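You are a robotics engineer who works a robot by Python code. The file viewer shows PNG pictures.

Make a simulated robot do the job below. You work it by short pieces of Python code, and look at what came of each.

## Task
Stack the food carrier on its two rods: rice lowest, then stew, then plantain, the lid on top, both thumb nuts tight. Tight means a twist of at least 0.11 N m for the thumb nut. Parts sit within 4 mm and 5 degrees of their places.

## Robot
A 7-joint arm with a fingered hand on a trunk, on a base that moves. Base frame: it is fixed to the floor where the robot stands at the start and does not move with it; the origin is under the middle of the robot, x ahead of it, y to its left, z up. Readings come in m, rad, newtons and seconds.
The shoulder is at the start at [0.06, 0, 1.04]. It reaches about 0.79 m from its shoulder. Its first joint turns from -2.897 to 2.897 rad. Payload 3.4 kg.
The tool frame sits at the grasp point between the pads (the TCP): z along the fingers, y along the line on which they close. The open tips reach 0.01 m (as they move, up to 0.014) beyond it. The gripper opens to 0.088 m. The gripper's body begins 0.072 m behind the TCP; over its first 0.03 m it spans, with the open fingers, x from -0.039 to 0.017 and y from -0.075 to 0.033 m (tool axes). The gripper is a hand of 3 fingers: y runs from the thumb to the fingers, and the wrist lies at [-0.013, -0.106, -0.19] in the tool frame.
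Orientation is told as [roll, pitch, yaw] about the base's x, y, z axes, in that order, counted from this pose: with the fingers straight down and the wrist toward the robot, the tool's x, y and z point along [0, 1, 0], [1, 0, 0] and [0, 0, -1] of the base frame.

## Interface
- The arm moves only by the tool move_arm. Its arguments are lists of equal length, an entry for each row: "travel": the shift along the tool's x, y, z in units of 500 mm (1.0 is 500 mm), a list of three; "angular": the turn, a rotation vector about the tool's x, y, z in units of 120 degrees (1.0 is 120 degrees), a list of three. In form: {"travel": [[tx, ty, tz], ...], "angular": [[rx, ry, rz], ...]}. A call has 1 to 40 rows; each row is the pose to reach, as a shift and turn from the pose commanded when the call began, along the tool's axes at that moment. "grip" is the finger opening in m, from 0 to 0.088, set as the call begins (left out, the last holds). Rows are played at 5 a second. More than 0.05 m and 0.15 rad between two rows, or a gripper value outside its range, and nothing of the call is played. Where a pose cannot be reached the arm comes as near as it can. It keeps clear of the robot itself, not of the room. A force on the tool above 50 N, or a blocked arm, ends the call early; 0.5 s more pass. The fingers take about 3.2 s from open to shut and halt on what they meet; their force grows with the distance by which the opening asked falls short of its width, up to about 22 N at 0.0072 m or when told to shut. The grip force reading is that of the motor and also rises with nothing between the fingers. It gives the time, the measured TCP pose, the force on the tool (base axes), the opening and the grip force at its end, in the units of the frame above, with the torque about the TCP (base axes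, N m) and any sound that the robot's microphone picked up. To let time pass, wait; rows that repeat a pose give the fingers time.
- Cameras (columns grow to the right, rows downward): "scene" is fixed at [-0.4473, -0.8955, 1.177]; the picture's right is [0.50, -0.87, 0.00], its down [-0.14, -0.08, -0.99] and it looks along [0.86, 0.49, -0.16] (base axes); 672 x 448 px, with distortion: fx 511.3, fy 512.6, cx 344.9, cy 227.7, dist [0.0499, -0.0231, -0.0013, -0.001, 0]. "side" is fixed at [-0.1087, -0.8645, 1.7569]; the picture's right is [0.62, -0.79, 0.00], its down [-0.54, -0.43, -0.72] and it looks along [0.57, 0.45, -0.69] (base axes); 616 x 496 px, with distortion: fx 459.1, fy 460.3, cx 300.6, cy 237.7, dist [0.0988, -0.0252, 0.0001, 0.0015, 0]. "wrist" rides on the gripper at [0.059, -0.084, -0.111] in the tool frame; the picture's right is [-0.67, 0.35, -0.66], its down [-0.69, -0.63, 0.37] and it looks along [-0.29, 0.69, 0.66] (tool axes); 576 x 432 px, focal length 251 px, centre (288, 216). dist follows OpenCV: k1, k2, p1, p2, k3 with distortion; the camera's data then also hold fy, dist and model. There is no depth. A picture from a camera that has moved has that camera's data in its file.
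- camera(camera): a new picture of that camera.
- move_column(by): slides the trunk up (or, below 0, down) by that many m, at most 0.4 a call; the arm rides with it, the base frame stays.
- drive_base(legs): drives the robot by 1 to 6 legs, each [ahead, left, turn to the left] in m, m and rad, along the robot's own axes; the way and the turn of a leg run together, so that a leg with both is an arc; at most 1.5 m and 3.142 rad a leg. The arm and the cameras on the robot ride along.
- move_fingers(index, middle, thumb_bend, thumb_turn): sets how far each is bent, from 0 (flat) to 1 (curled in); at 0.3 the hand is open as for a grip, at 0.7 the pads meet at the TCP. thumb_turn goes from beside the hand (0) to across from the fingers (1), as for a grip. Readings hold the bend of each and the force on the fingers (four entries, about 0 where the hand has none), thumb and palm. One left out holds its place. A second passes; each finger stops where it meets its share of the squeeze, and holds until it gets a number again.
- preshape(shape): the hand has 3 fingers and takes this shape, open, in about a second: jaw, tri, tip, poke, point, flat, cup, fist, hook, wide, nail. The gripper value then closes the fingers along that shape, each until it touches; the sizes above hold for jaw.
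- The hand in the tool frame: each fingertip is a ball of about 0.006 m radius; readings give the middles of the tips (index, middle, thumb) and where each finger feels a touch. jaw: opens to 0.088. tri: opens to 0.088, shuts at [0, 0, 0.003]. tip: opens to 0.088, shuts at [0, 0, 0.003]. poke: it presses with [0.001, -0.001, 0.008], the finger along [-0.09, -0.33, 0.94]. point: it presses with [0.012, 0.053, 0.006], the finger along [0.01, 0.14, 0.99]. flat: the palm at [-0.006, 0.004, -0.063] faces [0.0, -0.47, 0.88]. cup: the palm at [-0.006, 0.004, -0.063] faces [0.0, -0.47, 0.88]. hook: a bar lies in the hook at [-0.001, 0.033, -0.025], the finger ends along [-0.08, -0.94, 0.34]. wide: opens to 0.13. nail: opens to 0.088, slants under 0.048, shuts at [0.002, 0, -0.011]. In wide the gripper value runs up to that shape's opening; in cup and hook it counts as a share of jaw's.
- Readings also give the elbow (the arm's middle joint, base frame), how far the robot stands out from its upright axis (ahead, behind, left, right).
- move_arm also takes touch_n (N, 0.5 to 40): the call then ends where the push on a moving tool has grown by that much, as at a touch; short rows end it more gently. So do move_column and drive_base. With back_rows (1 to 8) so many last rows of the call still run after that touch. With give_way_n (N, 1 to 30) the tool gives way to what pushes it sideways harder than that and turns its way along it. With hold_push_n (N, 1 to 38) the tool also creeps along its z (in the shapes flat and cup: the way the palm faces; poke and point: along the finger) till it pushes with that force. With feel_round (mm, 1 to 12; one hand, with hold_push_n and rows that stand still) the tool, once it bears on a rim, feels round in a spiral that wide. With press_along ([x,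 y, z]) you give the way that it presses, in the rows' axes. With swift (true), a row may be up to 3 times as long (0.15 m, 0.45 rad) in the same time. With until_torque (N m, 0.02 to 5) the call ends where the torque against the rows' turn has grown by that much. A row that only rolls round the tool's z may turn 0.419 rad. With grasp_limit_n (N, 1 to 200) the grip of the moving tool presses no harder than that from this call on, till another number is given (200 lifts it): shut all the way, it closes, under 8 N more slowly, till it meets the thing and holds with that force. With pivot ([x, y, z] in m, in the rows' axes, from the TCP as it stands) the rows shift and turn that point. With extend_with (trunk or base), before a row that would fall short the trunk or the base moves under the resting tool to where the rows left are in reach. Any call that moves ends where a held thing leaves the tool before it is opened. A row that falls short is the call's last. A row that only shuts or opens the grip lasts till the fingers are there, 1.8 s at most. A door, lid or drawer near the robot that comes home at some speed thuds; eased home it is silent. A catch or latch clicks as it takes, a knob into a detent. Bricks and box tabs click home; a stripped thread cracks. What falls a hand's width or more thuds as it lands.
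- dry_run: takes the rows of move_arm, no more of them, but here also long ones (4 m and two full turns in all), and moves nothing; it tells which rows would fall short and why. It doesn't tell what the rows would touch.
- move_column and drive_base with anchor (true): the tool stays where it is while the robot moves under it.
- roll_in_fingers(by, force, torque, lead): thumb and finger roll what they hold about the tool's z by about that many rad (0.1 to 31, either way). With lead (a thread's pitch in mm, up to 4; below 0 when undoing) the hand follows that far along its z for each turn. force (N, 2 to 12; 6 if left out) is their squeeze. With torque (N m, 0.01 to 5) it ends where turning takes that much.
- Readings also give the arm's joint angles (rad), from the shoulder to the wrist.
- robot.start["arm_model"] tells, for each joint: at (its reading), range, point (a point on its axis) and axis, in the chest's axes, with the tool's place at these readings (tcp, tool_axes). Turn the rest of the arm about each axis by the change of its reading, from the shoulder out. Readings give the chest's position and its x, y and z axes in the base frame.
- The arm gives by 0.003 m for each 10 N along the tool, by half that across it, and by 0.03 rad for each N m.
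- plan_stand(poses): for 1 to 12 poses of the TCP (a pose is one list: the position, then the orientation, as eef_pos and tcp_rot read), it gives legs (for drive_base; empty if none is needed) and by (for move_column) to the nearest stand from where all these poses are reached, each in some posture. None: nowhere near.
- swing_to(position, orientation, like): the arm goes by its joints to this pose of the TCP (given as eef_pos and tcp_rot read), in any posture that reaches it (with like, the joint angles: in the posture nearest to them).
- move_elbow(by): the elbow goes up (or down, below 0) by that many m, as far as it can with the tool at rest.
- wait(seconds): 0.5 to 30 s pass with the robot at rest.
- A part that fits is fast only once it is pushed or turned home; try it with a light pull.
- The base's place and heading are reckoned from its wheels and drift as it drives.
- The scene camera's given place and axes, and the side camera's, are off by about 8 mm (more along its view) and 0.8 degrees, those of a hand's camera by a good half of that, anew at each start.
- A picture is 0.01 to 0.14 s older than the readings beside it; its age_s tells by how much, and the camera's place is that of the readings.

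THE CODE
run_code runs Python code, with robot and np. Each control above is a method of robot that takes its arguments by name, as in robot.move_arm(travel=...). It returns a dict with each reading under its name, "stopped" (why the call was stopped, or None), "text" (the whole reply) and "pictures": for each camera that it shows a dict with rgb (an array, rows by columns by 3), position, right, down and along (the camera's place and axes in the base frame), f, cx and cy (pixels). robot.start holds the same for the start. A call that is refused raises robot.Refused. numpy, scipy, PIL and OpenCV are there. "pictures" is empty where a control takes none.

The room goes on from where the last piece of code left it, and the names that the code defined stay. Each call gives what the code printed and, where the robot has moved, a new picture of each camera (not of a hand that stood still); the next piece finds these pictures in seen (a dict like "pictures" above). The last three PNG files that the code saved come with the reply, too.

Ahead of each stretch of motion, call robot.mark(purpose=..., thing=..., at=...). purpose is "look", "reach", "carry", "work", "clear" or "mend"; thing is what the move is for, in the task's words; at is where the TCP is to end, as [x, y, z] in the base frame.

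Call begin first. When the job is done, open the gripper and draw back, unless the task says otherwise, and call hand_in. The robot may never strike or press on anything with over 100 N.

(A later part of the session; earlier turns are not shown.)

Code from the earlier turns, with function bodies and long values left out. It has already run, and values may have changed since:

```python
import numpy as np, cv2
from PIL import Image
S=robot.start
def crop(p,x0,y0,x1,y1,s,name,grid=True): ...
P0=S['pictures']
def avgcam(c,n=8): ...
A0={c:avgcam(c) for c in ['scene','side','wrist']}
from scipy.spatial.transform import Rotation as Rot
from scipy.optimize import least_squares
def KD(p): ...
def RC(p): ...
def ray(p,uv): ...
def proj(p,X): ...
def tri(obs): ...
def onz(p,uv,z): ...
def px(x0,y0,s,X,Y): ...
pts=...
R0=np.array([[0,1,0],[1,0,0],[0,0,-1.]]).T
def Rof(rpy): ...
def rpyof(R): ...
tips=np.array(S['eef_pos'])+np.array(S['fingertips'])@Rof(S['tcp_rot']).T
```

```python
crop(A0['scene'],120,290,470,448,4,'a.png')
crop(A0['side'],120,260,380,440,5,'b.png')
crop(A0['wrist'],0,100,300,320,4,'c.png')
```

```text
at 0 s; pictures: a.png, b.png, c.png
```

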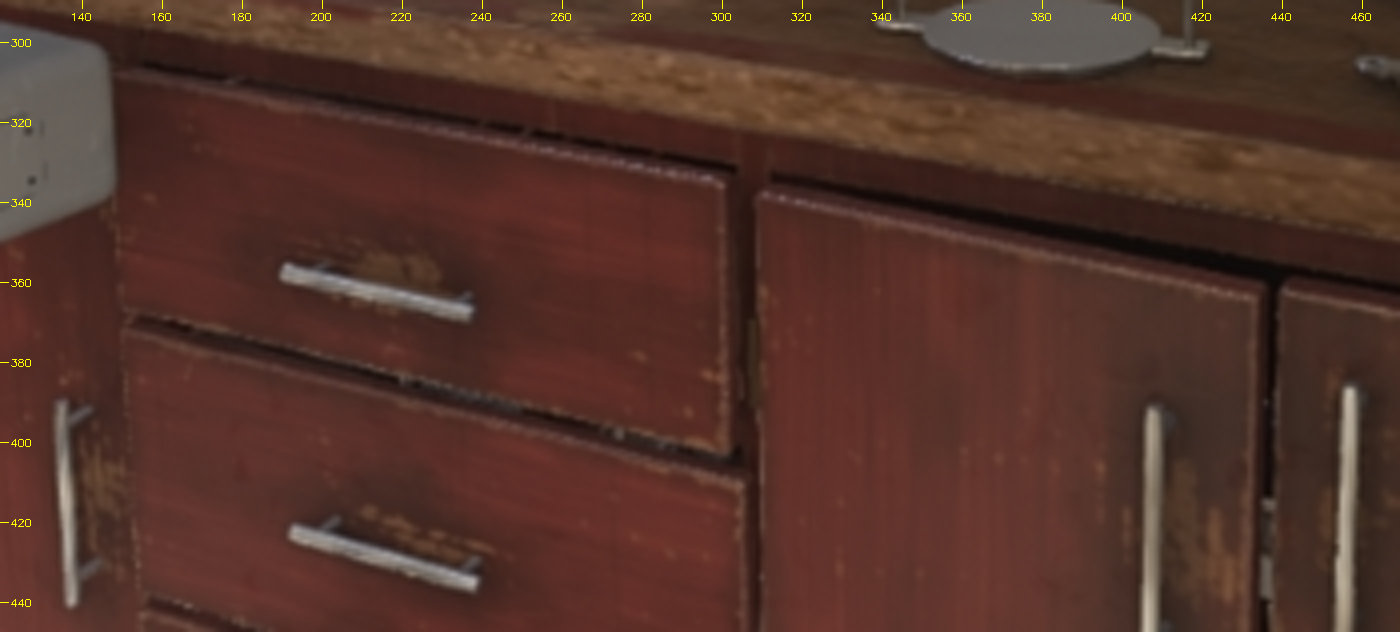

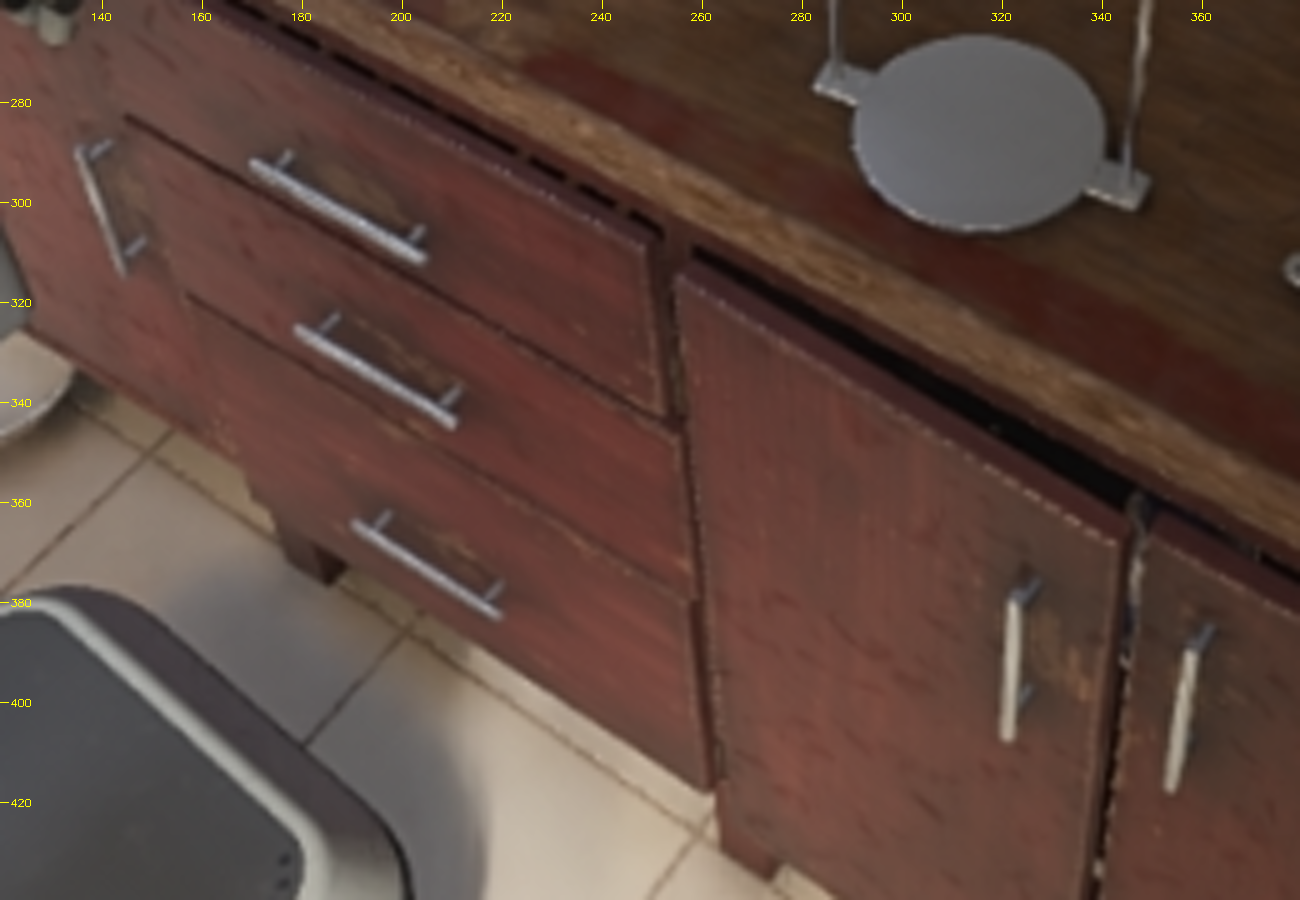

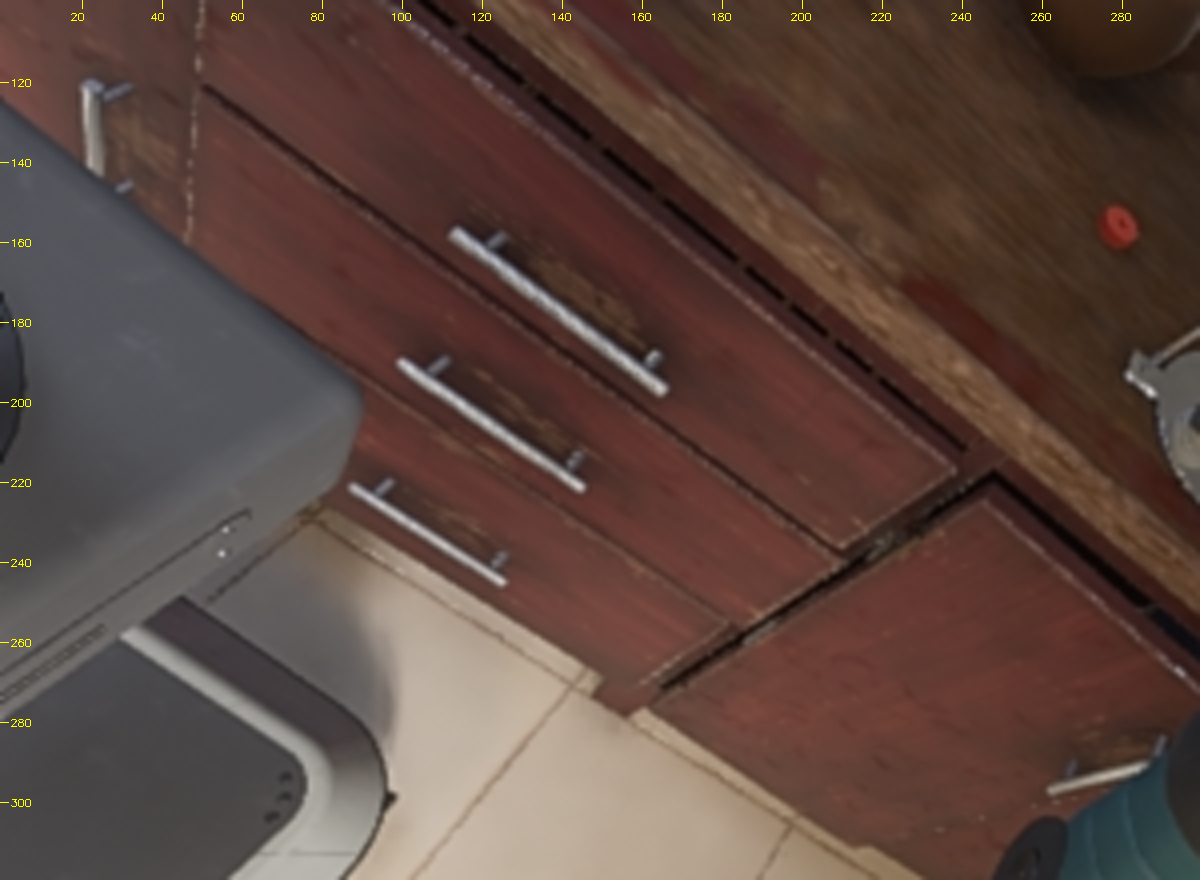

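```python
sa=lambda X,Y:px(210,100,4,X,Y); sb=lambda X,Y:px(180,40,4,X,Y); sc=lambda X,Y:px(190,0,4,X,Y)
ta=lambda X,Y:px(120,290,4,X,Y); tb=lambda X,Y:px(120,260,5,X,Y); tc=lambda X,Y:px(0,100,4,X,Y)
LM={k:{('w0' if c=='wrist' else c):uv for c,uv in v.items()} for k,v in pts.items()}
LM['wE1']['w0']=px(90,0,7,207,310)
LM.update({
's1':dict(scene=sa(643,223),side=sb(626,198),w0=sc(705.5,74.5)),
's2':dict(scene=sa(586,294),side=sb(567,251),w0=sc(603.5,80.5)),
's3':dict(scene=sa(833.5,369.5),side=sb(800,389),w0=sc(705,351.5)),
's4':dict(scene=sa(717,254),side=sb(697,248),w0=sc(727,173)),
's5':dict(scene=sa(433,416),side=sb(420,323),w0=sc(382,35)),
's6':dict(scene=sa(476,372),side=sb(461,294),w0=sc(454,38)),
's7':dict(scene=sa(412,224),side=sb(398,132.5)),
's8':dict(scene=sa(222,219),side=sb(210,73)),
'tA3':dict(scene=sa(739,114),side=sb(732,110),w0=sc(872,71)),
'tA4':dict(scene=sa(1009,109),side=sb(1015,186),w0=sc(1009,312)),
'tA5':dict(scene=sa(1318,104),side=sb(1345,269),w0=sc(1126,511)),
'tA2':dict(scene=sa(497,117),side=sb(484,44)),
'tB3':dict(scene=sa(732,514),side=sb(694,486),w0=sc(542,368)),
'tB1':dict(scene=sa(290.5,481),side=sb(292,339)),
'sug':dict(scene=sa(229,508),side=sb(216,450),w0=sc(164,34)),
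'tea':dict(scene=sa(459,464),side=sb(409,514),w0=sc(436,283)),
'milk':dict(scene=sa(862,604),side=sb(769,694),w0=sc(603,604)),
'd1a':dict(scene=ta(282,271),side=tb(251,162),w0=tc(452,232)),
'd1b':dict(scene=ta(472,314),side=tb(426,261),w0=tc(666,392)),
'd2a':dict(scene=ta(291,531),side=tb(295,328),w0=tc(399,362)),
'd2b':dict(scene=ta(478,585),side=tb(456,426),w0=tc(584,489)),
'd3a':dict(side=tb(353,523),w0=tc(350,486)),
'd3b':dict(side=tb(500,616),w0=tc(505,583)),
'h0a':dict(scene=ta(62,402),side=tb(81,150),w0=tc(91,86)),
'h0b':dict(scene=ta(71,605),side=tb(124,273)),
'h1a':dict(scene=ta(1154,407),side=tb(1016,596)),
'h1b':dict(side=tb(1008,740),w0=tc(1050,791)),
'h2a':dict(scene=ta(1351,386),side=tb(1193,648)),
'tom':dict(side=px(85,125,8,644,640),w0=px(90,0,7,339,207)),
})
LM['tip0']=dict(scene=px(110,80,8,629,714),side=px(40,225,9,770,336))
LM['tip1']=dict(scene=px(110,80,8,688,727),side=px(40,225,9,817,371),w0=px(260,125,8,415,793))
LM['tip2']=dict(scene=px(110,80,8,241,737),side=px(40,225,9,338,652))
KNOWN={'tip0':(tips[0],0.002),'tip1':(tips[1],0.0015),'tip2':(tips[2],0.003)}
CAM={'scene':A0['scene'],'side':A0['side'],'w0':A0['wrist']}
SAMEZ=[['tA2','tA3','tA4','tA5'],['tB1','tB3'],['rodL_base','rodR_base'],['rodL_top','rodR_top'],['nut1','nut2'],['lidL','lidR'],['hL','hR'],['gE1','wE1','bE1']]
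SAMEXY=[['rodL_base','rodL_top'],['rodR_base','rodR_top'],['tA3','tB3']]
def corr(p,c):
    q=dict(p); R=RC(p); U,_,V=np.linalg.svd(R); R=U@V
    q['position']=np.array(p['position'])+R@c[:3]
    R=R@Rot.from_rotvec(c[3:6]).as_matrix(); q['right'],q['down'],q['along']=R.T
    return q
CAL={'scene':np.zeros(6),'side':np.zeros(6),'wrist':np.zeros(6)}
WSIG={}
def bundle(verbose=True):
    global CAL,XL,CC,WD
    names=list(LM); ws=[c for c in CAM if c.startswith('w')]
    X0=[]
    for n in names:
        if n in KNOWN: X0.append(KNOWN[n][0])
        else: X0.append(tri([(corr(CAM[c],CAL['wrist' if c in ws else c]),uv) for c,uv in LM[n].items()])[0])
    nw=len(ws); off=18+6*nw
    x0=np.r_[CAL['scene'],CAL['side'],CAL['wrist'],np.zeros(6*nw),np.ravel(X0)]
    idx={n:i for i,n in enumerate(names)}
    ob={c:([idx[n] for n in names if c in LM[n]],np.array([LM[n][c] for n in names if c in LM[n]])) for c in CAM}
    def cams(x):
        C={'scene':corr(CAM['scene'],x[:6]),'side':corr(CAM['side'],x[6:12])}
        for i,w in enumerate(ws): C[w]=corr(corr(CAM[w],x[12:18]),x[18+6*i:24+6*i])
        return C
    def f(x):
        C=cams(x);X=x[off:].reshape(-1,3);r=[]
        for c,(ii,uv) in ob.items():
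            if len(ii): r.append(((proj(C[c],X[ii])-uv)/0.4).ravel())
        sg=np.array([.005,.005,.01,.009,.009,.009])
        r+= [x[:6]/sg,x[6:12]/sg,x[12:18]/(sg*.55)]
        for i,w in enumerate(ws): r.append(x[18+6*i:24+6*i]/WSIG.get(w,np.array([.0007]*3+[.0015]*3)))
        for n,(P,s) in KNOWN.items(): r.append((X[idx[n]]-P)/s)
        for g in SAMEZ:
            z=X[[idx[n] for n in g],2]; r.append((z-z.mean())/0.0007)
        for a,b in SAMEXY: r.append((X[idx[a],:2]-X[idx[b],:2])/0.001)
        return np.concatenate(r)
    s=least_squares(f,x0,loss='soft_l1',f_scale=2,x_scale=0.001)
    x=s.x;CAL={'scene':x[:6],'side':x[6:12],'wrist':x[12:18]};CC=cams(x)
    WD={w:x[18+6*i:24+6*i] for i,w in enumerate(ws)}
    XL={n:x[off:].reshape(-1,3)[i] for n,i in idx.items()}
    cov=np.linalg.pinv(s.jac.T@s.jac); sd=np.sqrt(np.diag(cov))
    print('cost',s.cost,len(s.fun)-len(x)); 
    for i,k in enumerate(CAL): print(k,CAL[k],'sd',sd[6*i:6*i+6])
    for w in ws: print(w,WD[w])
    if verbose:
        for n in names: print(n,XL[n],(sd[off:].reshape(-1,3)[idx[n]]*1000).round(1),{c:list(map(float,(proj(CC[c],XL[n])-uv).round(1))) for c,uv in LM[n].items()})
bundle()
```

```text
cost 19.589989261954962 125
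scene [ 0.0064 -0.0046  0.0014 -0.0036 -0.0141  0.0012] sd [0.0033 0.0024 0.0062 0.0028 0.0036 0.002 ]
side [-0.0038 -0.0008  0.0043  0.0047  0.0057  0.0036] sd [0.0031 0.0024 0.0063 0.0027 0.003  0.003 ]
wrist [-0.001  -0.0019 -0.0069 -0.0015  0.0072  0.0008] sd [0.0013 0.0014 0.0021 0.0034 0.003  0.0029]
w0 [-0.0001 -0.0001 -0.0001 -0.0001  0.0005  0.0001]
rodL_base [ 0.515  -0.3317  0.8405] [3.3 2.1 3. ] {'scene': [-0.2, -0.4], 'side': [0.3, -0.0], 'w0': [-0.7, 0.2]}
rodL_top [ 0.5149 -0.331   1.0216] [3.2 2.1 2. ] {'scene': [0.1, -0.1], 'side': [0.0, 0.2], 'w0': [0.2, -0.1]}
rodR_base [ 0.5473 -0.4928  0.8405] [3.6 2.8 3. ] {'scene': [0.2, 0.1], 'side': [-0.1, -0.2]}
rodR_top [ 0.5475 -0.4929  1.0221] [3.5 2.8 2. ] {'scene': [0.0, 0.1], 'side': [-0.1, 0.1]}
nut1 [ 0.5955 -0.2598  0.8488] [4.  2.3 3.1] {'scene': [-0.1, 0.1], 'side': [0.0, -0.1], 'w0': [0.0, 0.1]}
nut2 [ 0.6344 -0.8381  0.8486] [4.5 5.  3.1] {'scene': [-0.1, -0.1], 'side': [0.1, 0.1]}
lidL [ 0.5553 -0.5911  0.845 ] [3.8 3.3 3. ] {'scene': [0.1, 0.0], 'side': [-0.1, -0.0]}
lidR [ 0.5823 -0.7555  0.845 ] [4.1 4.4 3. ] {'scene': [-0.1, -0.0], 'side': [0.1, 0.1]}
hL [ 0.5637 -0.647   0.8849] [3.9 3.7 2.8] {'scene': [0.4, -0.0], 'side': [-0.4, -0.1]}
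hR [ 0.5738 -0.701   0.885 ] [4.  4.  2.8] {'scene': [-0.1, 0.1], 'side': [0.1, 0.0]}
gE1 [0.3897 0.2817 0.8764] [3.8 5.  2.9] {'scene': [-0.2, -0.0], 'side': [0.2, 0.0]}
wE1 [0.4162 0.0896 0.8764] [3.3 3.3 2.9] {'scene': [0.7, -0.2], 'side': [-0.1, -0.2], 'w0': [-0.4, 0.2]}
bE1 [0.6609 0.2322 0.8763] [5.5 5.  3. ] {'scene': [-0.1, -0.1], 'side': [0.2, 0.0]}
s1 [ 0.9638 -0.158   1.1352] [7.  3.5 3. ] {'scene': [-0.1, 0.1], 'side': [0.0, -0.0], 'w0': [0.1, -0.0]}
s2 [ 0.9609 -0.1095  1.0802] [7.1 3.6 3.1] {'scene': [-0.1, 0.0], 'side': [0.0, -0.0], 'w0': [0.0, -0.0]}
s3 [ 0.9755 -0.3128  1.0295] [7.  3.5 3.2] {'scene': [0.0, -0.0], 'side': [0.0, 0.1], 'w0': [0.0, -0.1]}
s4 [ 0.9694 -0.2184  1.1128] [7.  3.4 3. ] {'scene': [-0.1, 0.0], 'side': [0.1, 0.1], 'w0': [0.1, -0.1]}
s5 [0.9501 0.0291 0.9769] [7.4 4.1 3.5] {'scene': [-0.2, 0.1], 'side': [0.1, 0.0], 'w0': [0.1, -0.1]}
s6 [ 0.9537 -0.0115  1.0152] [7.3 3.9 3.3] {'scene': [0.0, -0.0], 'side': [-0.0, -0.0], 'w0': [-0.0, 0.0]}
s7 [0.9488 0.0455 1.1328] [7.7 4.8 3.2] {'scene': [0.0, 0.0], 'side': [-0.0, -0.0]}
s8 [0.9336 0.2299 1.1349] [8.  5.9 3.3] {'scene': [-0.0, -0.0], 'side': [0.0, 0.0]}
tA3 [ 0.9719 -0.2341  1.2163] [6.9 3.4 2.9] {'scene': [-0.1, -0.0], 'side': [0.0, -0.0], 'w0': [-0.4, -0.0]}
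tA4 [ 0.9842 -0.4364  1.2158] [6.9 3.8 3. ] {'scene': [0.1, 0.2], 'side': [-0.1, -0.1], 'w0': [0.2, -0.0]}
tA5 [ 0.9981 -0.6375  1.2157] [7.  4.6 3. ] {'scene': [-0.1, -0.1], 'side': [0.0, -0.2], 'w0': [0.1, 0.2]}
tA2 [ 0.9559 -0.0324  1.2161] [7.4 4.2 3. ] {'scene': [0.1, 0.2], 'side': [-0.1, -0.0]}
tB3 [ 0.9719 -0.2335  0.9144] [6.9 3.4 3.7] {'scene': [0.2, 0.1], 'side': [-0.1, 0.0], 'w0': [0.1, 0.2]}
tB1 [0.9436 0.1722 0.9142] [7.6 5.2 3.8] {'scene': [-0.1, -0.2], 'side': [0.1, 0.1]}
sug [0.7648 0.0927 0.9231] [6.  4.  3.3] {'scene': [0.1, -0.2], 'side': [0.1, 0.1], 'w0': [-0.1, -0.0]}
tea [ 0.7353 -0.1358  0.9766] [5.2 2.8 2.8] {'scene': [-0.0, 0.0], 'side': [-0.0, 0.0], 'w0': [0.0, -0.0]}
milk [ 0.8155 -0.4028  0.8915] [5.7 3.2 3.4] {'scene': [-0.0, -0.1], 'side': [0.0, -0.1], 'w0': [-0.1, 0.2]}
d1a [ 0.3567 -0.0013  0.678 ] [3.  2.8 4. ] {'scene': [0.1, 0.1], 'side': [-0.3, 0.2], 'w0': [0.1, -0.2]}
d1b [ 0.3698 -0.137   0.677 ] [2.9 2.2 4. ] {'scene': [0.1, 0.1], 'side': [-0.3, 0.1], 'w0': [0.1, -0.1]}
d2a [ 0.3538 -0.0014  0.5153] [3.3 3.  5.3] {'scene': [0.2, -0.0], 'side': [-0.1, 0.0], 'w0': [-0.1, -0.0]}
d2b [ 0.3664 -0.1369  0.5147] [3.2 2.4 5.2] {'scene': [-0.1, 0.0], 'side': [0.1, -0.2], 'w0': [0.0, 0.1]}
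d3a [ 0.3552 -0.0005  0.2801] [4.2 3.7 8.8] {'side': [0.0, -0.0], 'w0': [-0.0, 0.0]}
d3b [ 0.3679 -0.1355  0.2805] [4.  2.9 8.4] {'side': [-0.0, 0.0], 'w0': [0.0, -0.0]}
h0a [0.3532 0.2035 0.5458] [3.6 4.4 5.2] {'scene': [-0.2, 0.1], 'side': [-0.2, -0.3], 'w0': [0.2, 0.1]}
h0b [0.3547 0.2098 0.402 ] [4.4 5.5 6.7] {'scene': [-0.1, -0.0], 'side': [0.1, 0.0]}
h1a [ 0.3894 -0.5434  0.7177] [3.1 2.8 3.7] {'scene': [-0.0, -0.0], 'side': [0.1, 0.0]}
h1b [ 0.3879 -0.5445  0.5751] [3.3 2.9 5.2] {'side': [-0.0, 0.0], 'w0': [0.0, -0.0]}
h2a [ 0.4072 -0.6316  0.7431] [3.2 3.3 3.5] {'scene': [0.0, 0.0], 'side': [-0.1, -0.0]}
tom [0.4856 0.1115 0.8753] [4.3 3.9 3.6] {'side': [0.0, 0.2], 'w0': [0.0, -0.1]}
tip0 [ 0.1573 -0.2464  1.1353] [1.2 1.3 1.2] {'scene': [0.3, 0.1], 'side': [-0.3, 0.0]}
tip1 [ 0.1582 -0.2608  1.1332] [1.1 1.1 1.1] {'scene': [-0.3, -0.1], 'side': [0.2, 0.1], 'w0': [0.1, -0.1]}
tip2 [ 0.059  -0.2525  1.1359] [1.4 1.4 1.2] {'scene': [-0.1, -0.0], 'side': [0.1, -0.0]}
at 0 s; pictures: none, as the robot has not moved
```

```python
from scipy.ndimage import map_coordinates
def circ(c,r,n=120,a0=0,a1=2*np.pi):
    a=np.linspace(a0,a1,n); return np.array(c)+r*np.stack([np.cos(a),np.sin(a),0*a],1)
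def over(p,curves,x0,y0,x1,y1,s,name,gain=1.0):
    im=crop(np.clip(p['rgb']*gain,0,255),x0,y0,x1,y1,s,None)
    for cv in curves:
        uv=proj(p,np.array(cv).reshape(-1,3)); U=(uv-[x0,y0]+0.5)*s
        for u in U:
            if np.abs(u).max()<5000: cv2.circle(im,(int(round(u[0])),int(round(u[1]))),1 if len(U)>3 else 2,(0,255,255),-1)
    if name: Image.fromarray(im).save(name)
    return im
def cdist(p,uvs,c,r):
    P=proj(p,circ(c,r,721)); out=[]
    for u in uvs:
        d=np.linalg.norm(P[:-1]-u,axis=1); i=d.argmin(); t=P[i+1]-P[i]; t/=np.linalg.norm(t)
        out.append(t[0]*(u-P[i])[1]-t[1]*(u-P[i])[0])
    return np.array(out)
b_=lambda L:[np.array(px(85,125,8,*u)) for u in L]; c_=lambda L:[np.array(px(105,220,8,*u)) for u in L]; w_=lambda L:[np.array(px(90,0,7,*u)) for u in L]
rim={'stew':dict(side=b_([(497,635),(530,570),(600,522),(700,497),(790,506),(850,545),(868,590),(840,650),(770,700),(680,723),(590,718),(520,685)]),
 scene=c_([(545,288),(600,256),(700,239),(850,231),(940,243),(968,268),(900,300),(800,318),(700,322),(600,314)]),
 w0=w_([(122,40),(145,125),(200,205),(290,292),(400,358),(500,398),(580,410),(640,385),(658,320),(630,235),(570,160),(480,78),(400,22)])),
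'plan':dict(side=b_([(117,475),(150,412),(230,366),(330,347),(420,360),(482,415),(455,490),(380,537),(280,557),(190,548),(135,517)]),scene=c_([(100,245),(160,213),(260,196),(400,188),(490,196),(520,215),(460,247),(360,264),(250,270),(150,264)])),
'rice':dict(side=b_([(474,240),(505,187),(580,150),(680,134),(760,150),(802,200),(770,260),(700,298),(610,312),(530,300)]),scene=c_([(490,148),(540,124),(640,109),(750,106),(820,113),(848,128),(800,153),(700,167),(600,170),(520,163)]))}
BW={}
for k,v in rim.items():
    c0=np.mean([onz(CC['side'],u,0.89) for u in v['side']],0)
    s=least_squares(lambda x:np.concatenate([cdist(CC[c],u,x[:3],x[3]) for c,u in v.items()]),np.r_[c0,0.066],x_scale=0.001,diff_step=1e-4)
    BW[k]=s.x; print(k,s.x,np.std(s.fun))
EY={}
for k,L in dict(stew=[(532,762),(830,509)],plan=[(133,587),(470,364)],rice=[(781,310),(505,175)]).items():
    e=[onz(CC['side'],u,0.8764) for u in b_(L)]; EY[k]=e; d=e[1]-e[0]
    print(k,e,(e[0]+e[1])/2,np.linalg.norm(d),np.degrees(np.arctan2(d[1],d[0])))
d=XL['rodL_top']-XL['rodR_top']; print('rods',np.linalg.norm(d),np.degrees(np.arctan2(d[1],d[0])))
d=XL['lidL']-XL['lidR']; print('lid',np.linalg.norm(d),np.degrees(np.arctan2(d[1],d[0])))
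cv=[]
for k,x in BW.items(): cv+=[circ(x[:3],x[3]),circ([x[0],x[1],0.837],x[3]-0.002)]+[circ(e,0.009,24) for e in EY[k]]
over(CC['wrist' if 0 else 'w0'],cv,90,0,200,100,10,'a.png');over(CC['side'],cv,85,125,215,235,8,'b.png');_=over(CC['scene'],cv,105,220,245,290,8,'c.png')
```

```text
stew [0.4986 0.1018 0.888  0.0672] 0.34720530645234393
plan [0.4728 0.2875 0.8893 0.067 ] 0.21858238479967945
rice [0.6575 0.3133 0.8882 0.0663] 0.22011128760348228
stew [array([0.4159, 0.0887, 0.8764]), array([0.5818, 0.1169, 0.8764])] [0.4988 0.1028 0.8764] 0.16827429928184875 9.628814060916781
plan [array([0.3895, 0.2822, 0.8764]), array([0.5576, 0.3006, 0.8764])] [0.4735 0.2914 0.8764] 0.16916167037277166 6.243396656738111
rice [array([0.6607, 0.2327, 0.8764]), array([0.6556, 0.4   , 0.8764])] [0.6582 0.3164 0.8764] 0.16734361469457404 91.73132003125086
rods 0.1652156160293283 101.40336462988361
lid 0.16662316688740844 99.3139262533855
at 0 s; pictures: a.png, b.png, c.png
```

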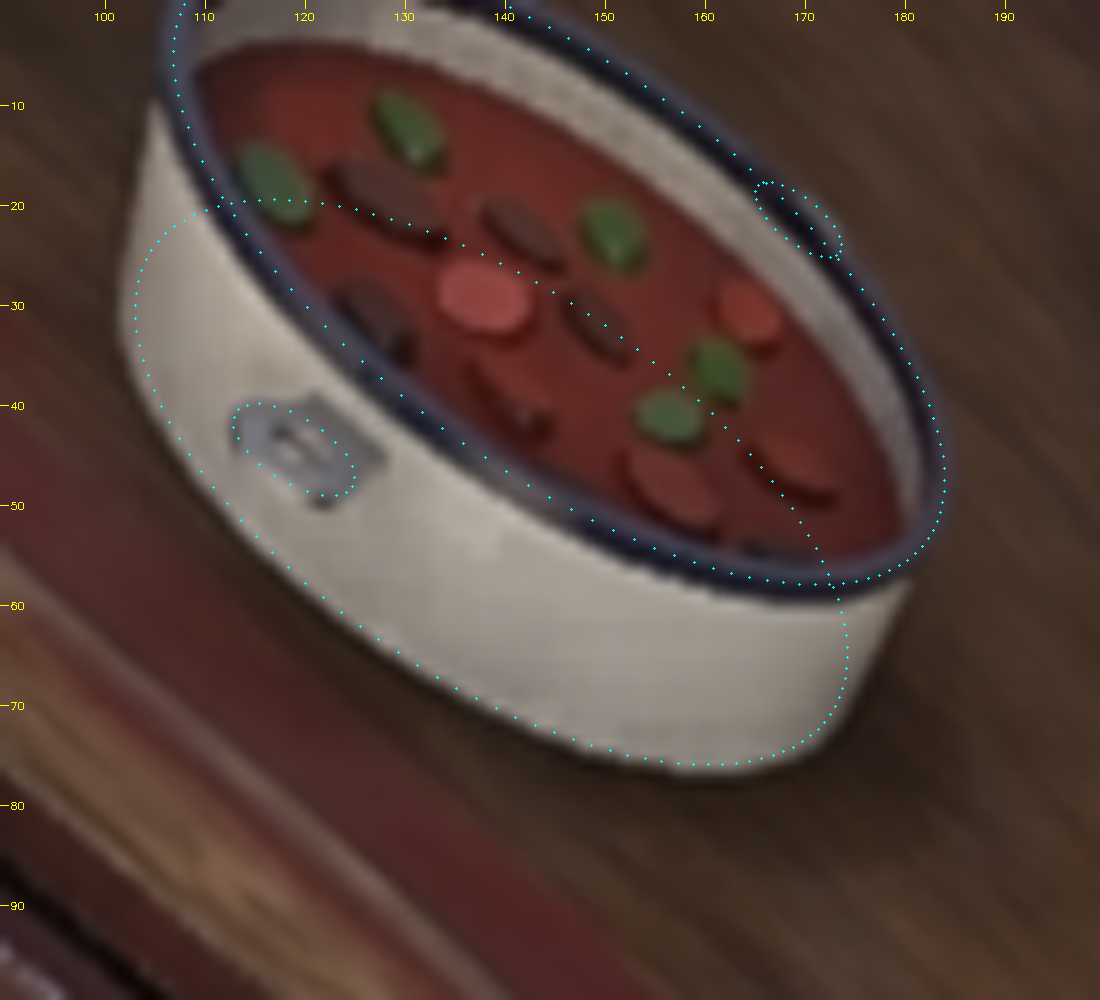

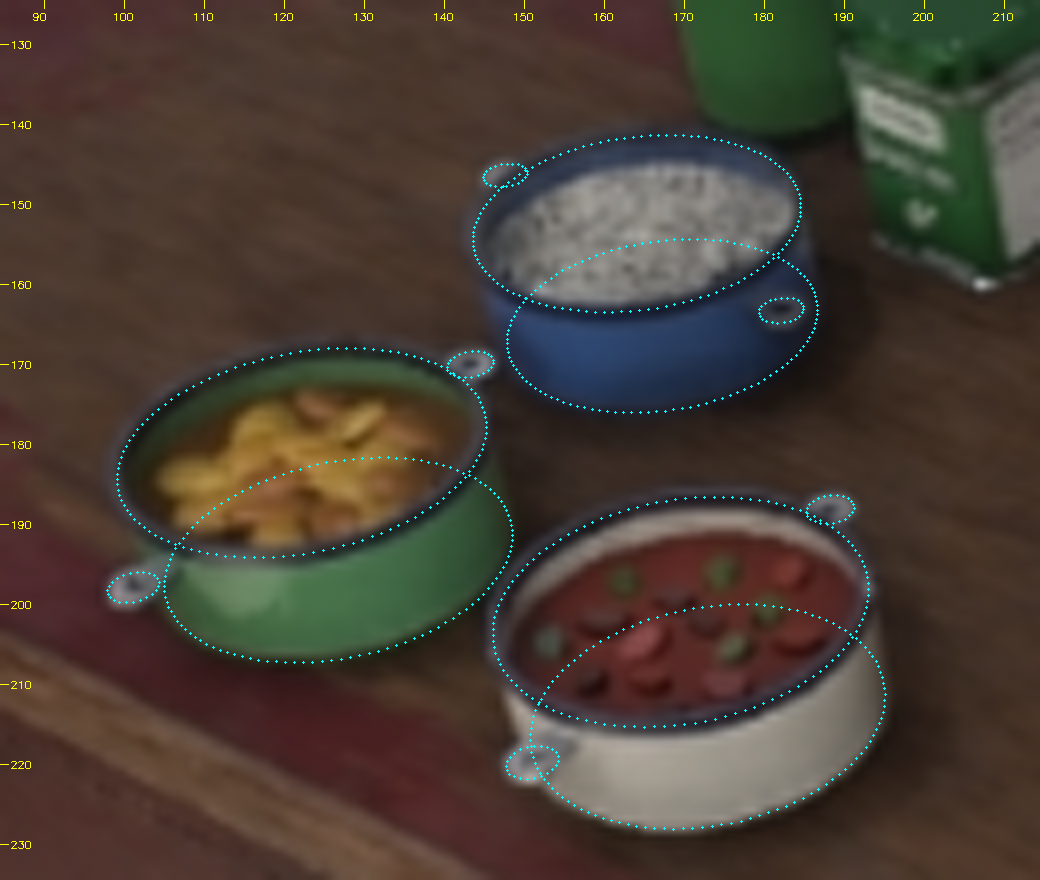

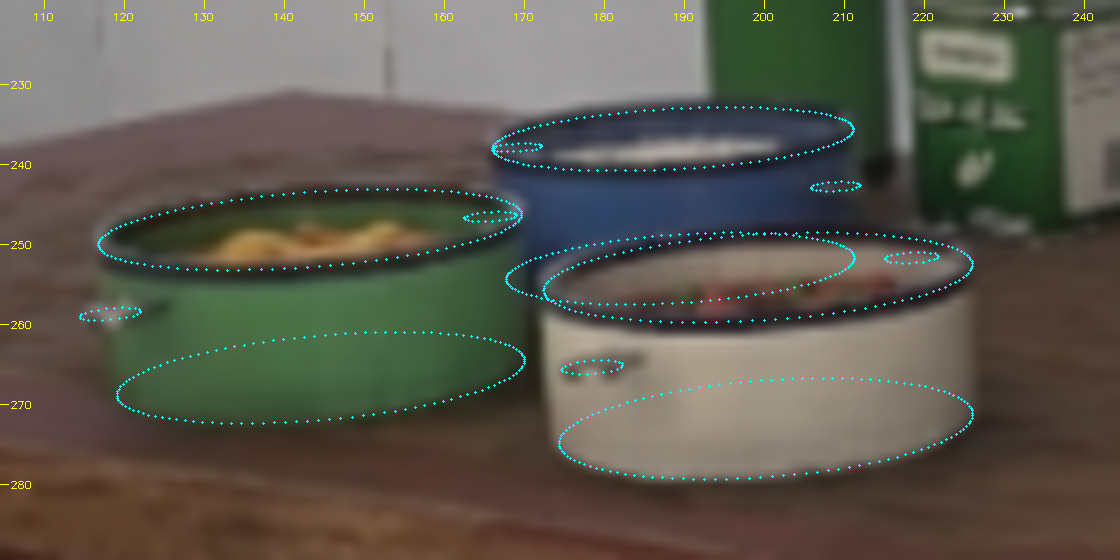

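```python
from scipy.spatial.transform import Slerp
from scipy.interpolate import CubicSpline, PchipInterpolator
AM=S['arm_model']; AT=np.array(AM['at']); RG=np.array(AM['range']); PT=np.array(AM['point']); AX=np.array(AM['axis']); AX/=np.linalg.norm(AX,axis=1)[:,None]
def fk(q,chest=np.array(S['chest position']),full=False):
    R=np.eye(3);t=np.zeros(3);js=[]
    for i in range(7):
        js.append(R@PT[i]+t+chest)
        Ri=Rot.from_rotvec(AX[i]*(q[i]-AT[i])).as_matrix(); t=t+R@(PT[i]-Ri@PT[i]); R=R@Ri
    out=(R@np.array(AM['tcp'])+t+chest,R@np.array(AM['tool_axes']).T)
    return out+(js,) if full else out
def ik(p,R,q0,chest=np.array(S['chest position'])):
    def f(q):
        a,b=fk(q,chest); return np.r_[(a-p),0.2*Rot.from_matrix(b@R.T).as_rotvec(),0.001*(q-q0)]
    s=least_squares(f,np.clip(q0,RG[:,0]+.011,RG[:,1]-.011),bounds=(RG[:,0]+.01,RG[:,1]-.01)); return s.x,np.linalg.norm(s.fun[:6])
def Ry(yaw,roll=0,pitch=0): return Rof(np.radians([roll,pitch,yaw]))
CMD=[np.array(S['eef_pos']),Rof(S['tcp_rot'])]
def rows_of(poses,c=None):
    p0,Rc=c or CMD
    return dict(travel=[list(map(float,Rc.T@(np.array(p)-p0)/0.5)) for p,R in poses],angular=[list(map(float,Rot.from_matrix(Rc.T@R).as_rotvec()/np.radians(120))) for p,R in poses])
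def path(way,step=0.035,astep=0.11,c=None,ease=True,nmin=1):
    p0,Rc=c or CMD
    P=np.array([p0]+[w[0] for w in way],float); Rs=Rot.from_matrix([Rc]+[w[1] for w in way])
    seg=np.maximum(np.linalg.norm(np.diff(P,axis=0),axis=1)/step,(Rs[:-1].inv()*Rs[1:]).magnitude()/astep)+1e-6
    T=np.r_[0,np.cumsum(seg)]; sp=PchipInterpolator(T,P); sl=Slerp(T,Rs)
    tt=np.linspace(0,T[-1],600); pp=sp(tt); rr=sl(tt)
    L=np.r_[0,np.cumsum(np.maximum(np.linalg.norm(np.diff(pp,axis=0),axis=1)/step,(rr[:-1].inv()*rr[1:]).magnitude()/astep)+1e-9)]
    n=max(nmin,int(np.ceil(L[-1]+(2 if ease and L[-1]>1.5 else 0))))
    v=np.ones(n)
    if ease and n>=4: v[0]=v[-1]=1/3; v[1]=v[-2]=2/3
    u=np.clip(np.interp(np.cumsum(v)/v.sum()*L[-1],L,tt),0,T[-1])
    return [(sp(t),sl(t).as_matrix()) for t in u]
def sim(poses,q=None,chest=np.array(S['chest position']),every=4):
    q=np.array(q if q is not None else LAST['joint angles'])
    for i,(p,R) in enumerate(poses):
        q,e=ik(p,R,q,chest)
        if i%every==0 or i==len(poses)-1 or e>0.001: print(i,p,q.round(2),round(e,4),'elbow',fk(q,chest,True)[2][3].round(2))
    return q
LAST=S
RC0=(XL['rodL_top']+XL['rodR_top'])/2; print(RC0)
w1=path([([0.42,-0.06,1.09],Ry(3)),([0.64,0.29,0.98],Ry(12)),([0.658,0.315,0.885],Ry(12))])
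q=sim(w1); print(robot.dry_run(**rows_of(w1))['text'])
w2=path([([0.65,0.31,1.0],Ry(12)),([0.53,-0.1,1.11],Ry(16)),([0.531,-0.412,1.10],Ry(21))],c=w1[-1])
q=sim(w2,q)
for yaw in (-20,-10,0,11):
    print(yaw,robot.plan_stand(poses=[[0.658,0.315,0.88,0,0,np.radians(yaw-10)],[0.65,0.31,0.98,0,0,np.radians(yaw-10)],[0.531,-0.412,1.10,0,0,np.radians(yaw)],[0.531,-0.412,0.88,0,0,np.radians(yaw)]])['text'])
```

```text
[ 0.5312 -0.412   1.0219]
0 [ 0.1196 -0.2473  1.136 ] [ 1.12 -0.36 -0.47  1.9   0.49  1.56 -1.58] 0.0 elbow [0.02 0.05 1.3 ]
4 [ 0.2348 -0.1937  1.1245] [ 1.04 -0.49 -0.14  2.08  0.55  1.33 -1.27] 0.0 elbow [0.01 0.08 1.29]
8 [ 0.351  -0.1194  1.1057] [ 0.94 -0.46  0.22  2.11  0.61  1.06 -0.95] 0.0 elbow [0.02 0.07 1.29]
12 [ 0.4508 -0.0256  1.082 ] [ 0.91 -0.27  0.64  1.99  0.49  0.79 -0.55] 0.0 elbow [0.05 0.05 1.3 ]
16 [0.5274 0.0884 1.0597] [ 0.65  0.15  0.9   1.73 -0.27  0.68  0.24] 0.0 elbow [ 0.12 -0.02  1.29]
20 [0.5932 0.2072 1.029 ] [ 0.08  0.59  0.71  1.29 -0.74  0.83  0.61] 0.0 elbow [0.23 0.01 1.24]
24 [0.6482 0.3017 0.9526] [-0.31  1.11  0.61  0.62 -0.87  0.94  0.55] 0.0 elbow [0.29 0.09 1.13]
27 [0.658 0.315 0.885] [-0.38  1.3   0.59  0.46 -0.89  0.88  0.55] 0.0 elbow [0.29 0.11 1.08]
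every row is in reach
fingertips at the last pose, as now bent (base frame): [[0.705, 0.33, 0.882], [0.709, 0.317, 0.881], [0.609, 0.305, 0.883]]
0 [0.6577 0.315  0.8963] [-0.38  1.29  0.6   0.44 -0.88  0.9   0.53] 0.0 elbow [0.29 0.11 1.09]
3 [0.6521 0.3115 0.9867] [-0.43  1.23  0.64  0.24 -0.85  1.1   0.41] 0.0034 elbow [0.28 0.13 1.1 ]
4 [0.644  0.3015 1.0173] [-0.42  1.17  0.66  0.24 -0.84  1.16  0.38] 0.0009 elbow [0.28 0.12 1.12]
5 [0.6318 0.2768 1.0371] [-0.45  1.21  0.68  0.04 -0.83  1.3   0.26] 0.0076 elbow [0.28 0.13 1.11]
6 [0.6196 0.2484 1.0511] [-0.41  1.17  0.69  0.04 -0.81  1.37  0.2 ] 0.0192 elbow [0.28 0.12 1.12]
7 [0.6077 0.2185 1.0622] [-0.37  1.14  0.7   0.04 -0.79  1.44  0.15] 0.0305 elbow [0.28 0.11 1.13]
8 [0.5963 0.1879 1.0715] [-0.31  1.11  0.72  0.04 -0.76  1.51  0.09] 0.0411 elbow [0.29 0.1  1.13]
9 [0.5853 0.1567 1.0794] [-0.25  1.08  0.73  0.04 -0.74  1.57  0.03] 0.0507 elbow [0.29 0.08 1.14]
10 [0.5749 0.125  1.0862] [-0.19  1.06  0.75  0.04 -0.71  1.62 -0.04] 0.0591 elbow [0.29 0.07 1.15]
11 [0.5652 0.093  1.0921] [-0.11  1.04  0.76  0.04 -0.68  1.67 -0.1 ] 0.0661 elbow [0.29 0.05 1.15]
12 [0.5561 0.0606 1.0972] [-0.04  1.02  0.78  0.04 -0.65  1.71 -0.17] 0.0715 elbow [0.29 0.03 1.16]
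13 [0.548  0.0279 1.1015] [ 0.05  1.01  0.8   0.04 -0.62  1.74 -0.24] 0.075 elbow [0.29 0.01 1.16]
14 [ 0.5408 -0.0052  1.1051] [ 0.13  1.    0.82  0.04 -0.58  1.77 -0.31] 0.0765 elbow [ 0.29 -0.01  1.16]
15 [ 0.5351 -0.0386  1.1078] [ 0.22  1.    0.84  0.04 -0.55  1.79 -0.38] 0.0757 elbow [ 0.29 -0.02  1.16]
16 [ 0.5312 -0.0723  1.1095] [ 0.31  1.    0.86  0.04 -0.52  1.8  -0.46] 0.0723 elbow [ 0.29 -0.04  1.16]
17 [ 0.53   -0.1063  1.11  ] [ 0.39  1.01  0.87  0.04 -0.49  1.79 -0.53] 0.066 elbow [ 0.28 -0.06  1.16]
18 [ 0.53   -0.1403  1.11  ] [ 0.47  1.02  0.89  0.04 -0.46  1.78 -0.6 ] 0.0574 elbow [ 0.28 -0.08  1.16]
19 [ 0.53   -0.1743  1.1099] [ 0.54  1.03  0.91  0.04 -0.44  1.76 -0.67] 0.0474 elbow [ 0.27 -0.1   1.16]
20 [ 0.53   -0.2083  1.1096] [ 0.61  1.05  0.92  0.04 -0.42  1.74 -0.74] 0.0361 elbow [ 0.27 -0.11  1.15]
21 [ 0.5301 -0.2423  1.109 ] [ 0.67  1.06  0.94  0.04 -0.4   1.72 -0.81] 0.0237 elbow [ 0.26 -0.13  1.15]
22 [ 0.5302 -0.2763  1.1081] [ 0.73  1.08  0.95  0.04 -0.39  1.68 -0.87] 0.0103 elbow [ 0.26 -0.14  1.15]
23 [ 0.5303 -0.3102  1.1068] [ 0.88  1.04  0.98  0.24 -0.35  1.57 -0.9 ] 0.0021 elbow [ 0.23 -0.16  1.16]
24 [ 0.5305 -0.3442  1.1051] [ 0.93  1.05  0.98  0.24 -0.34  1.53 -0.96] 0.0171 elbow [ 0.22 -0.17  1.15]
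25 [ 0.5307 -0.3781  1.1028] [ 0.97  1.07  0.98  0.24 -0.32  1.48 -1.01] 0.0326 elbow [ 0.22 -0.18  1.15]
26 [ 0.5309 -0.4007  1.101 ] [ 1.    1.08  0.98  0.24 -0.32  1.45 -1.05] 0.0433 elbow [ 0.21 -0.18  1.15]
27 [ 0.531 -0.412  1.1  ] [ 1.01  1.09  0.98  0.24 -0.31  1.43 -1.07] 0.0487 elbow [ 0.21 -0.19  1.14]
-20 legs: None
by: None
-10 legs: None
by: None
0 legs: None
by: None
11 legs: None
by: None
at 0 s; pictures: scene, wrist, side
```

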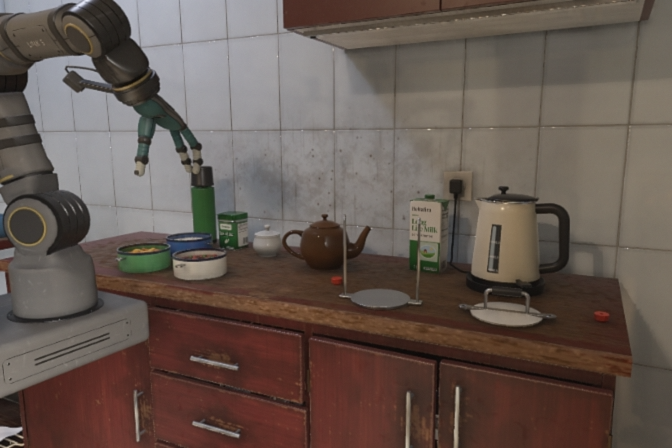

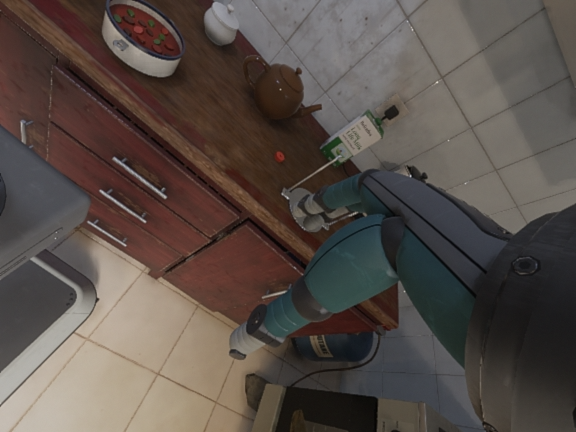

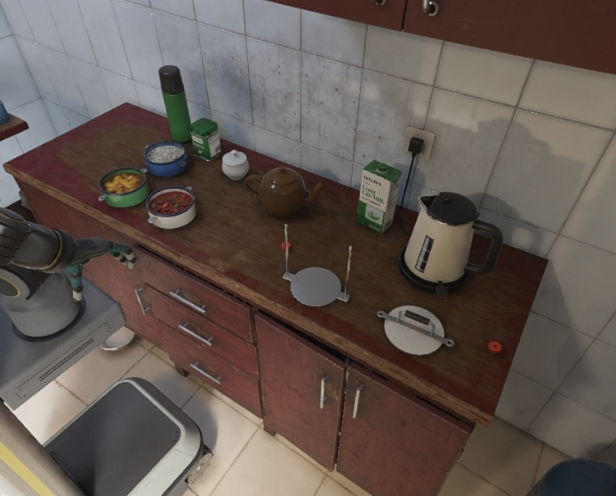

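```python
for n,uv,z in [('floor obj',(117,338),0.03),('floor obj edge',(103,349),0.03),('floor obj e2',(134,335),0.03),('floor obj z.1',(117,348),0.1),('edge L',(4,166),.837),('edge m',(160,250),.837),('edge m2',(300,320),.837),('edge R',(494,417),.837),('back R',(547,260),.837),('thermos',(181,135),.837),('tin',(207,158),.837),('kettle',(434,268),.86),('milk',(376,226),.837),('leg',(185,376),0),('leg2',(274,435),0),('base corner',(200,440),0.25)]:
    print(n,onz(CC['side'],uv,z))
print('thermos top',tri([(CC['scene'],(201.5,167)),(CC['side'],(169,70))]))
print('kettle top',tri([(CC['scene'],sa(1175,352)),(CC['side'],sb(1072,632))]))
print('upper cabinet',[onz(CC['scene'],u,1.42) for u in [(286,28),(440,13)]],tri([(CC['scene'],(440,10)),(CC['side'],(404,29))]))
crop(np.clip(A0['side']['rgb']*1.4,0,255),0,100,330,496,3,'a.png');_=crop(np.clip(A0['scene']['rgb']*1.4,0,255),0,0,330,448,3,'b.png')
```

```text
floor obj [0.3296 0.4938 0.03  ]
floor obj edge [0.261 0.494 0.03 ]
floor obj e2 [0.3831 0.4483 0.03  ]
floor obj z.1 [0.2826 0.3981 0.1   ]
edge L [0.3191 0.7198 0.837 ]
edge m [0.3723 0.0102 0.837 ]
edge m2 [ 0.4236 -0.4459  0.837 ]
edge R [ 0.4798 -0.8971  0.837 ]
back R [ 0.9919 -0.8453  0.837 ]
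thermos [0.8163 0.4227 0.837 ]
tin [0.7707 0.2384 0.837 ]
kettle [ 0.7582 -0.6303  0.86  ]
milk [ 0.8303 -0.4151  0.837 ]
leg [0.3931 0.1378 0.    ]
leg2 [ 0.4347 -0.3127  0.    ]
base corner [ 0.2016 -0.2124  0.25  ]
thermos top (array([0.8028, 0.3946, 1.0935]), [array([0.1, 0. ]), array([-0.1, -0. ])])
kettle top (array([ 0.7795, -0.6076,  1.0704]), [array([0.1, 0. ]), array([-0.1, -0. ])])
upper cabinet [array([ 0.5066, -0.191 ,  1.42  ]), array([ 0.5553, -0.5238,  1.42  ])] (array([ 0.6683, -0.4827,  1.4527]), [array([0.8, 0.1]), array([-0.9, -0.2])])
at 0 s; pictures: a.png, b.png
```

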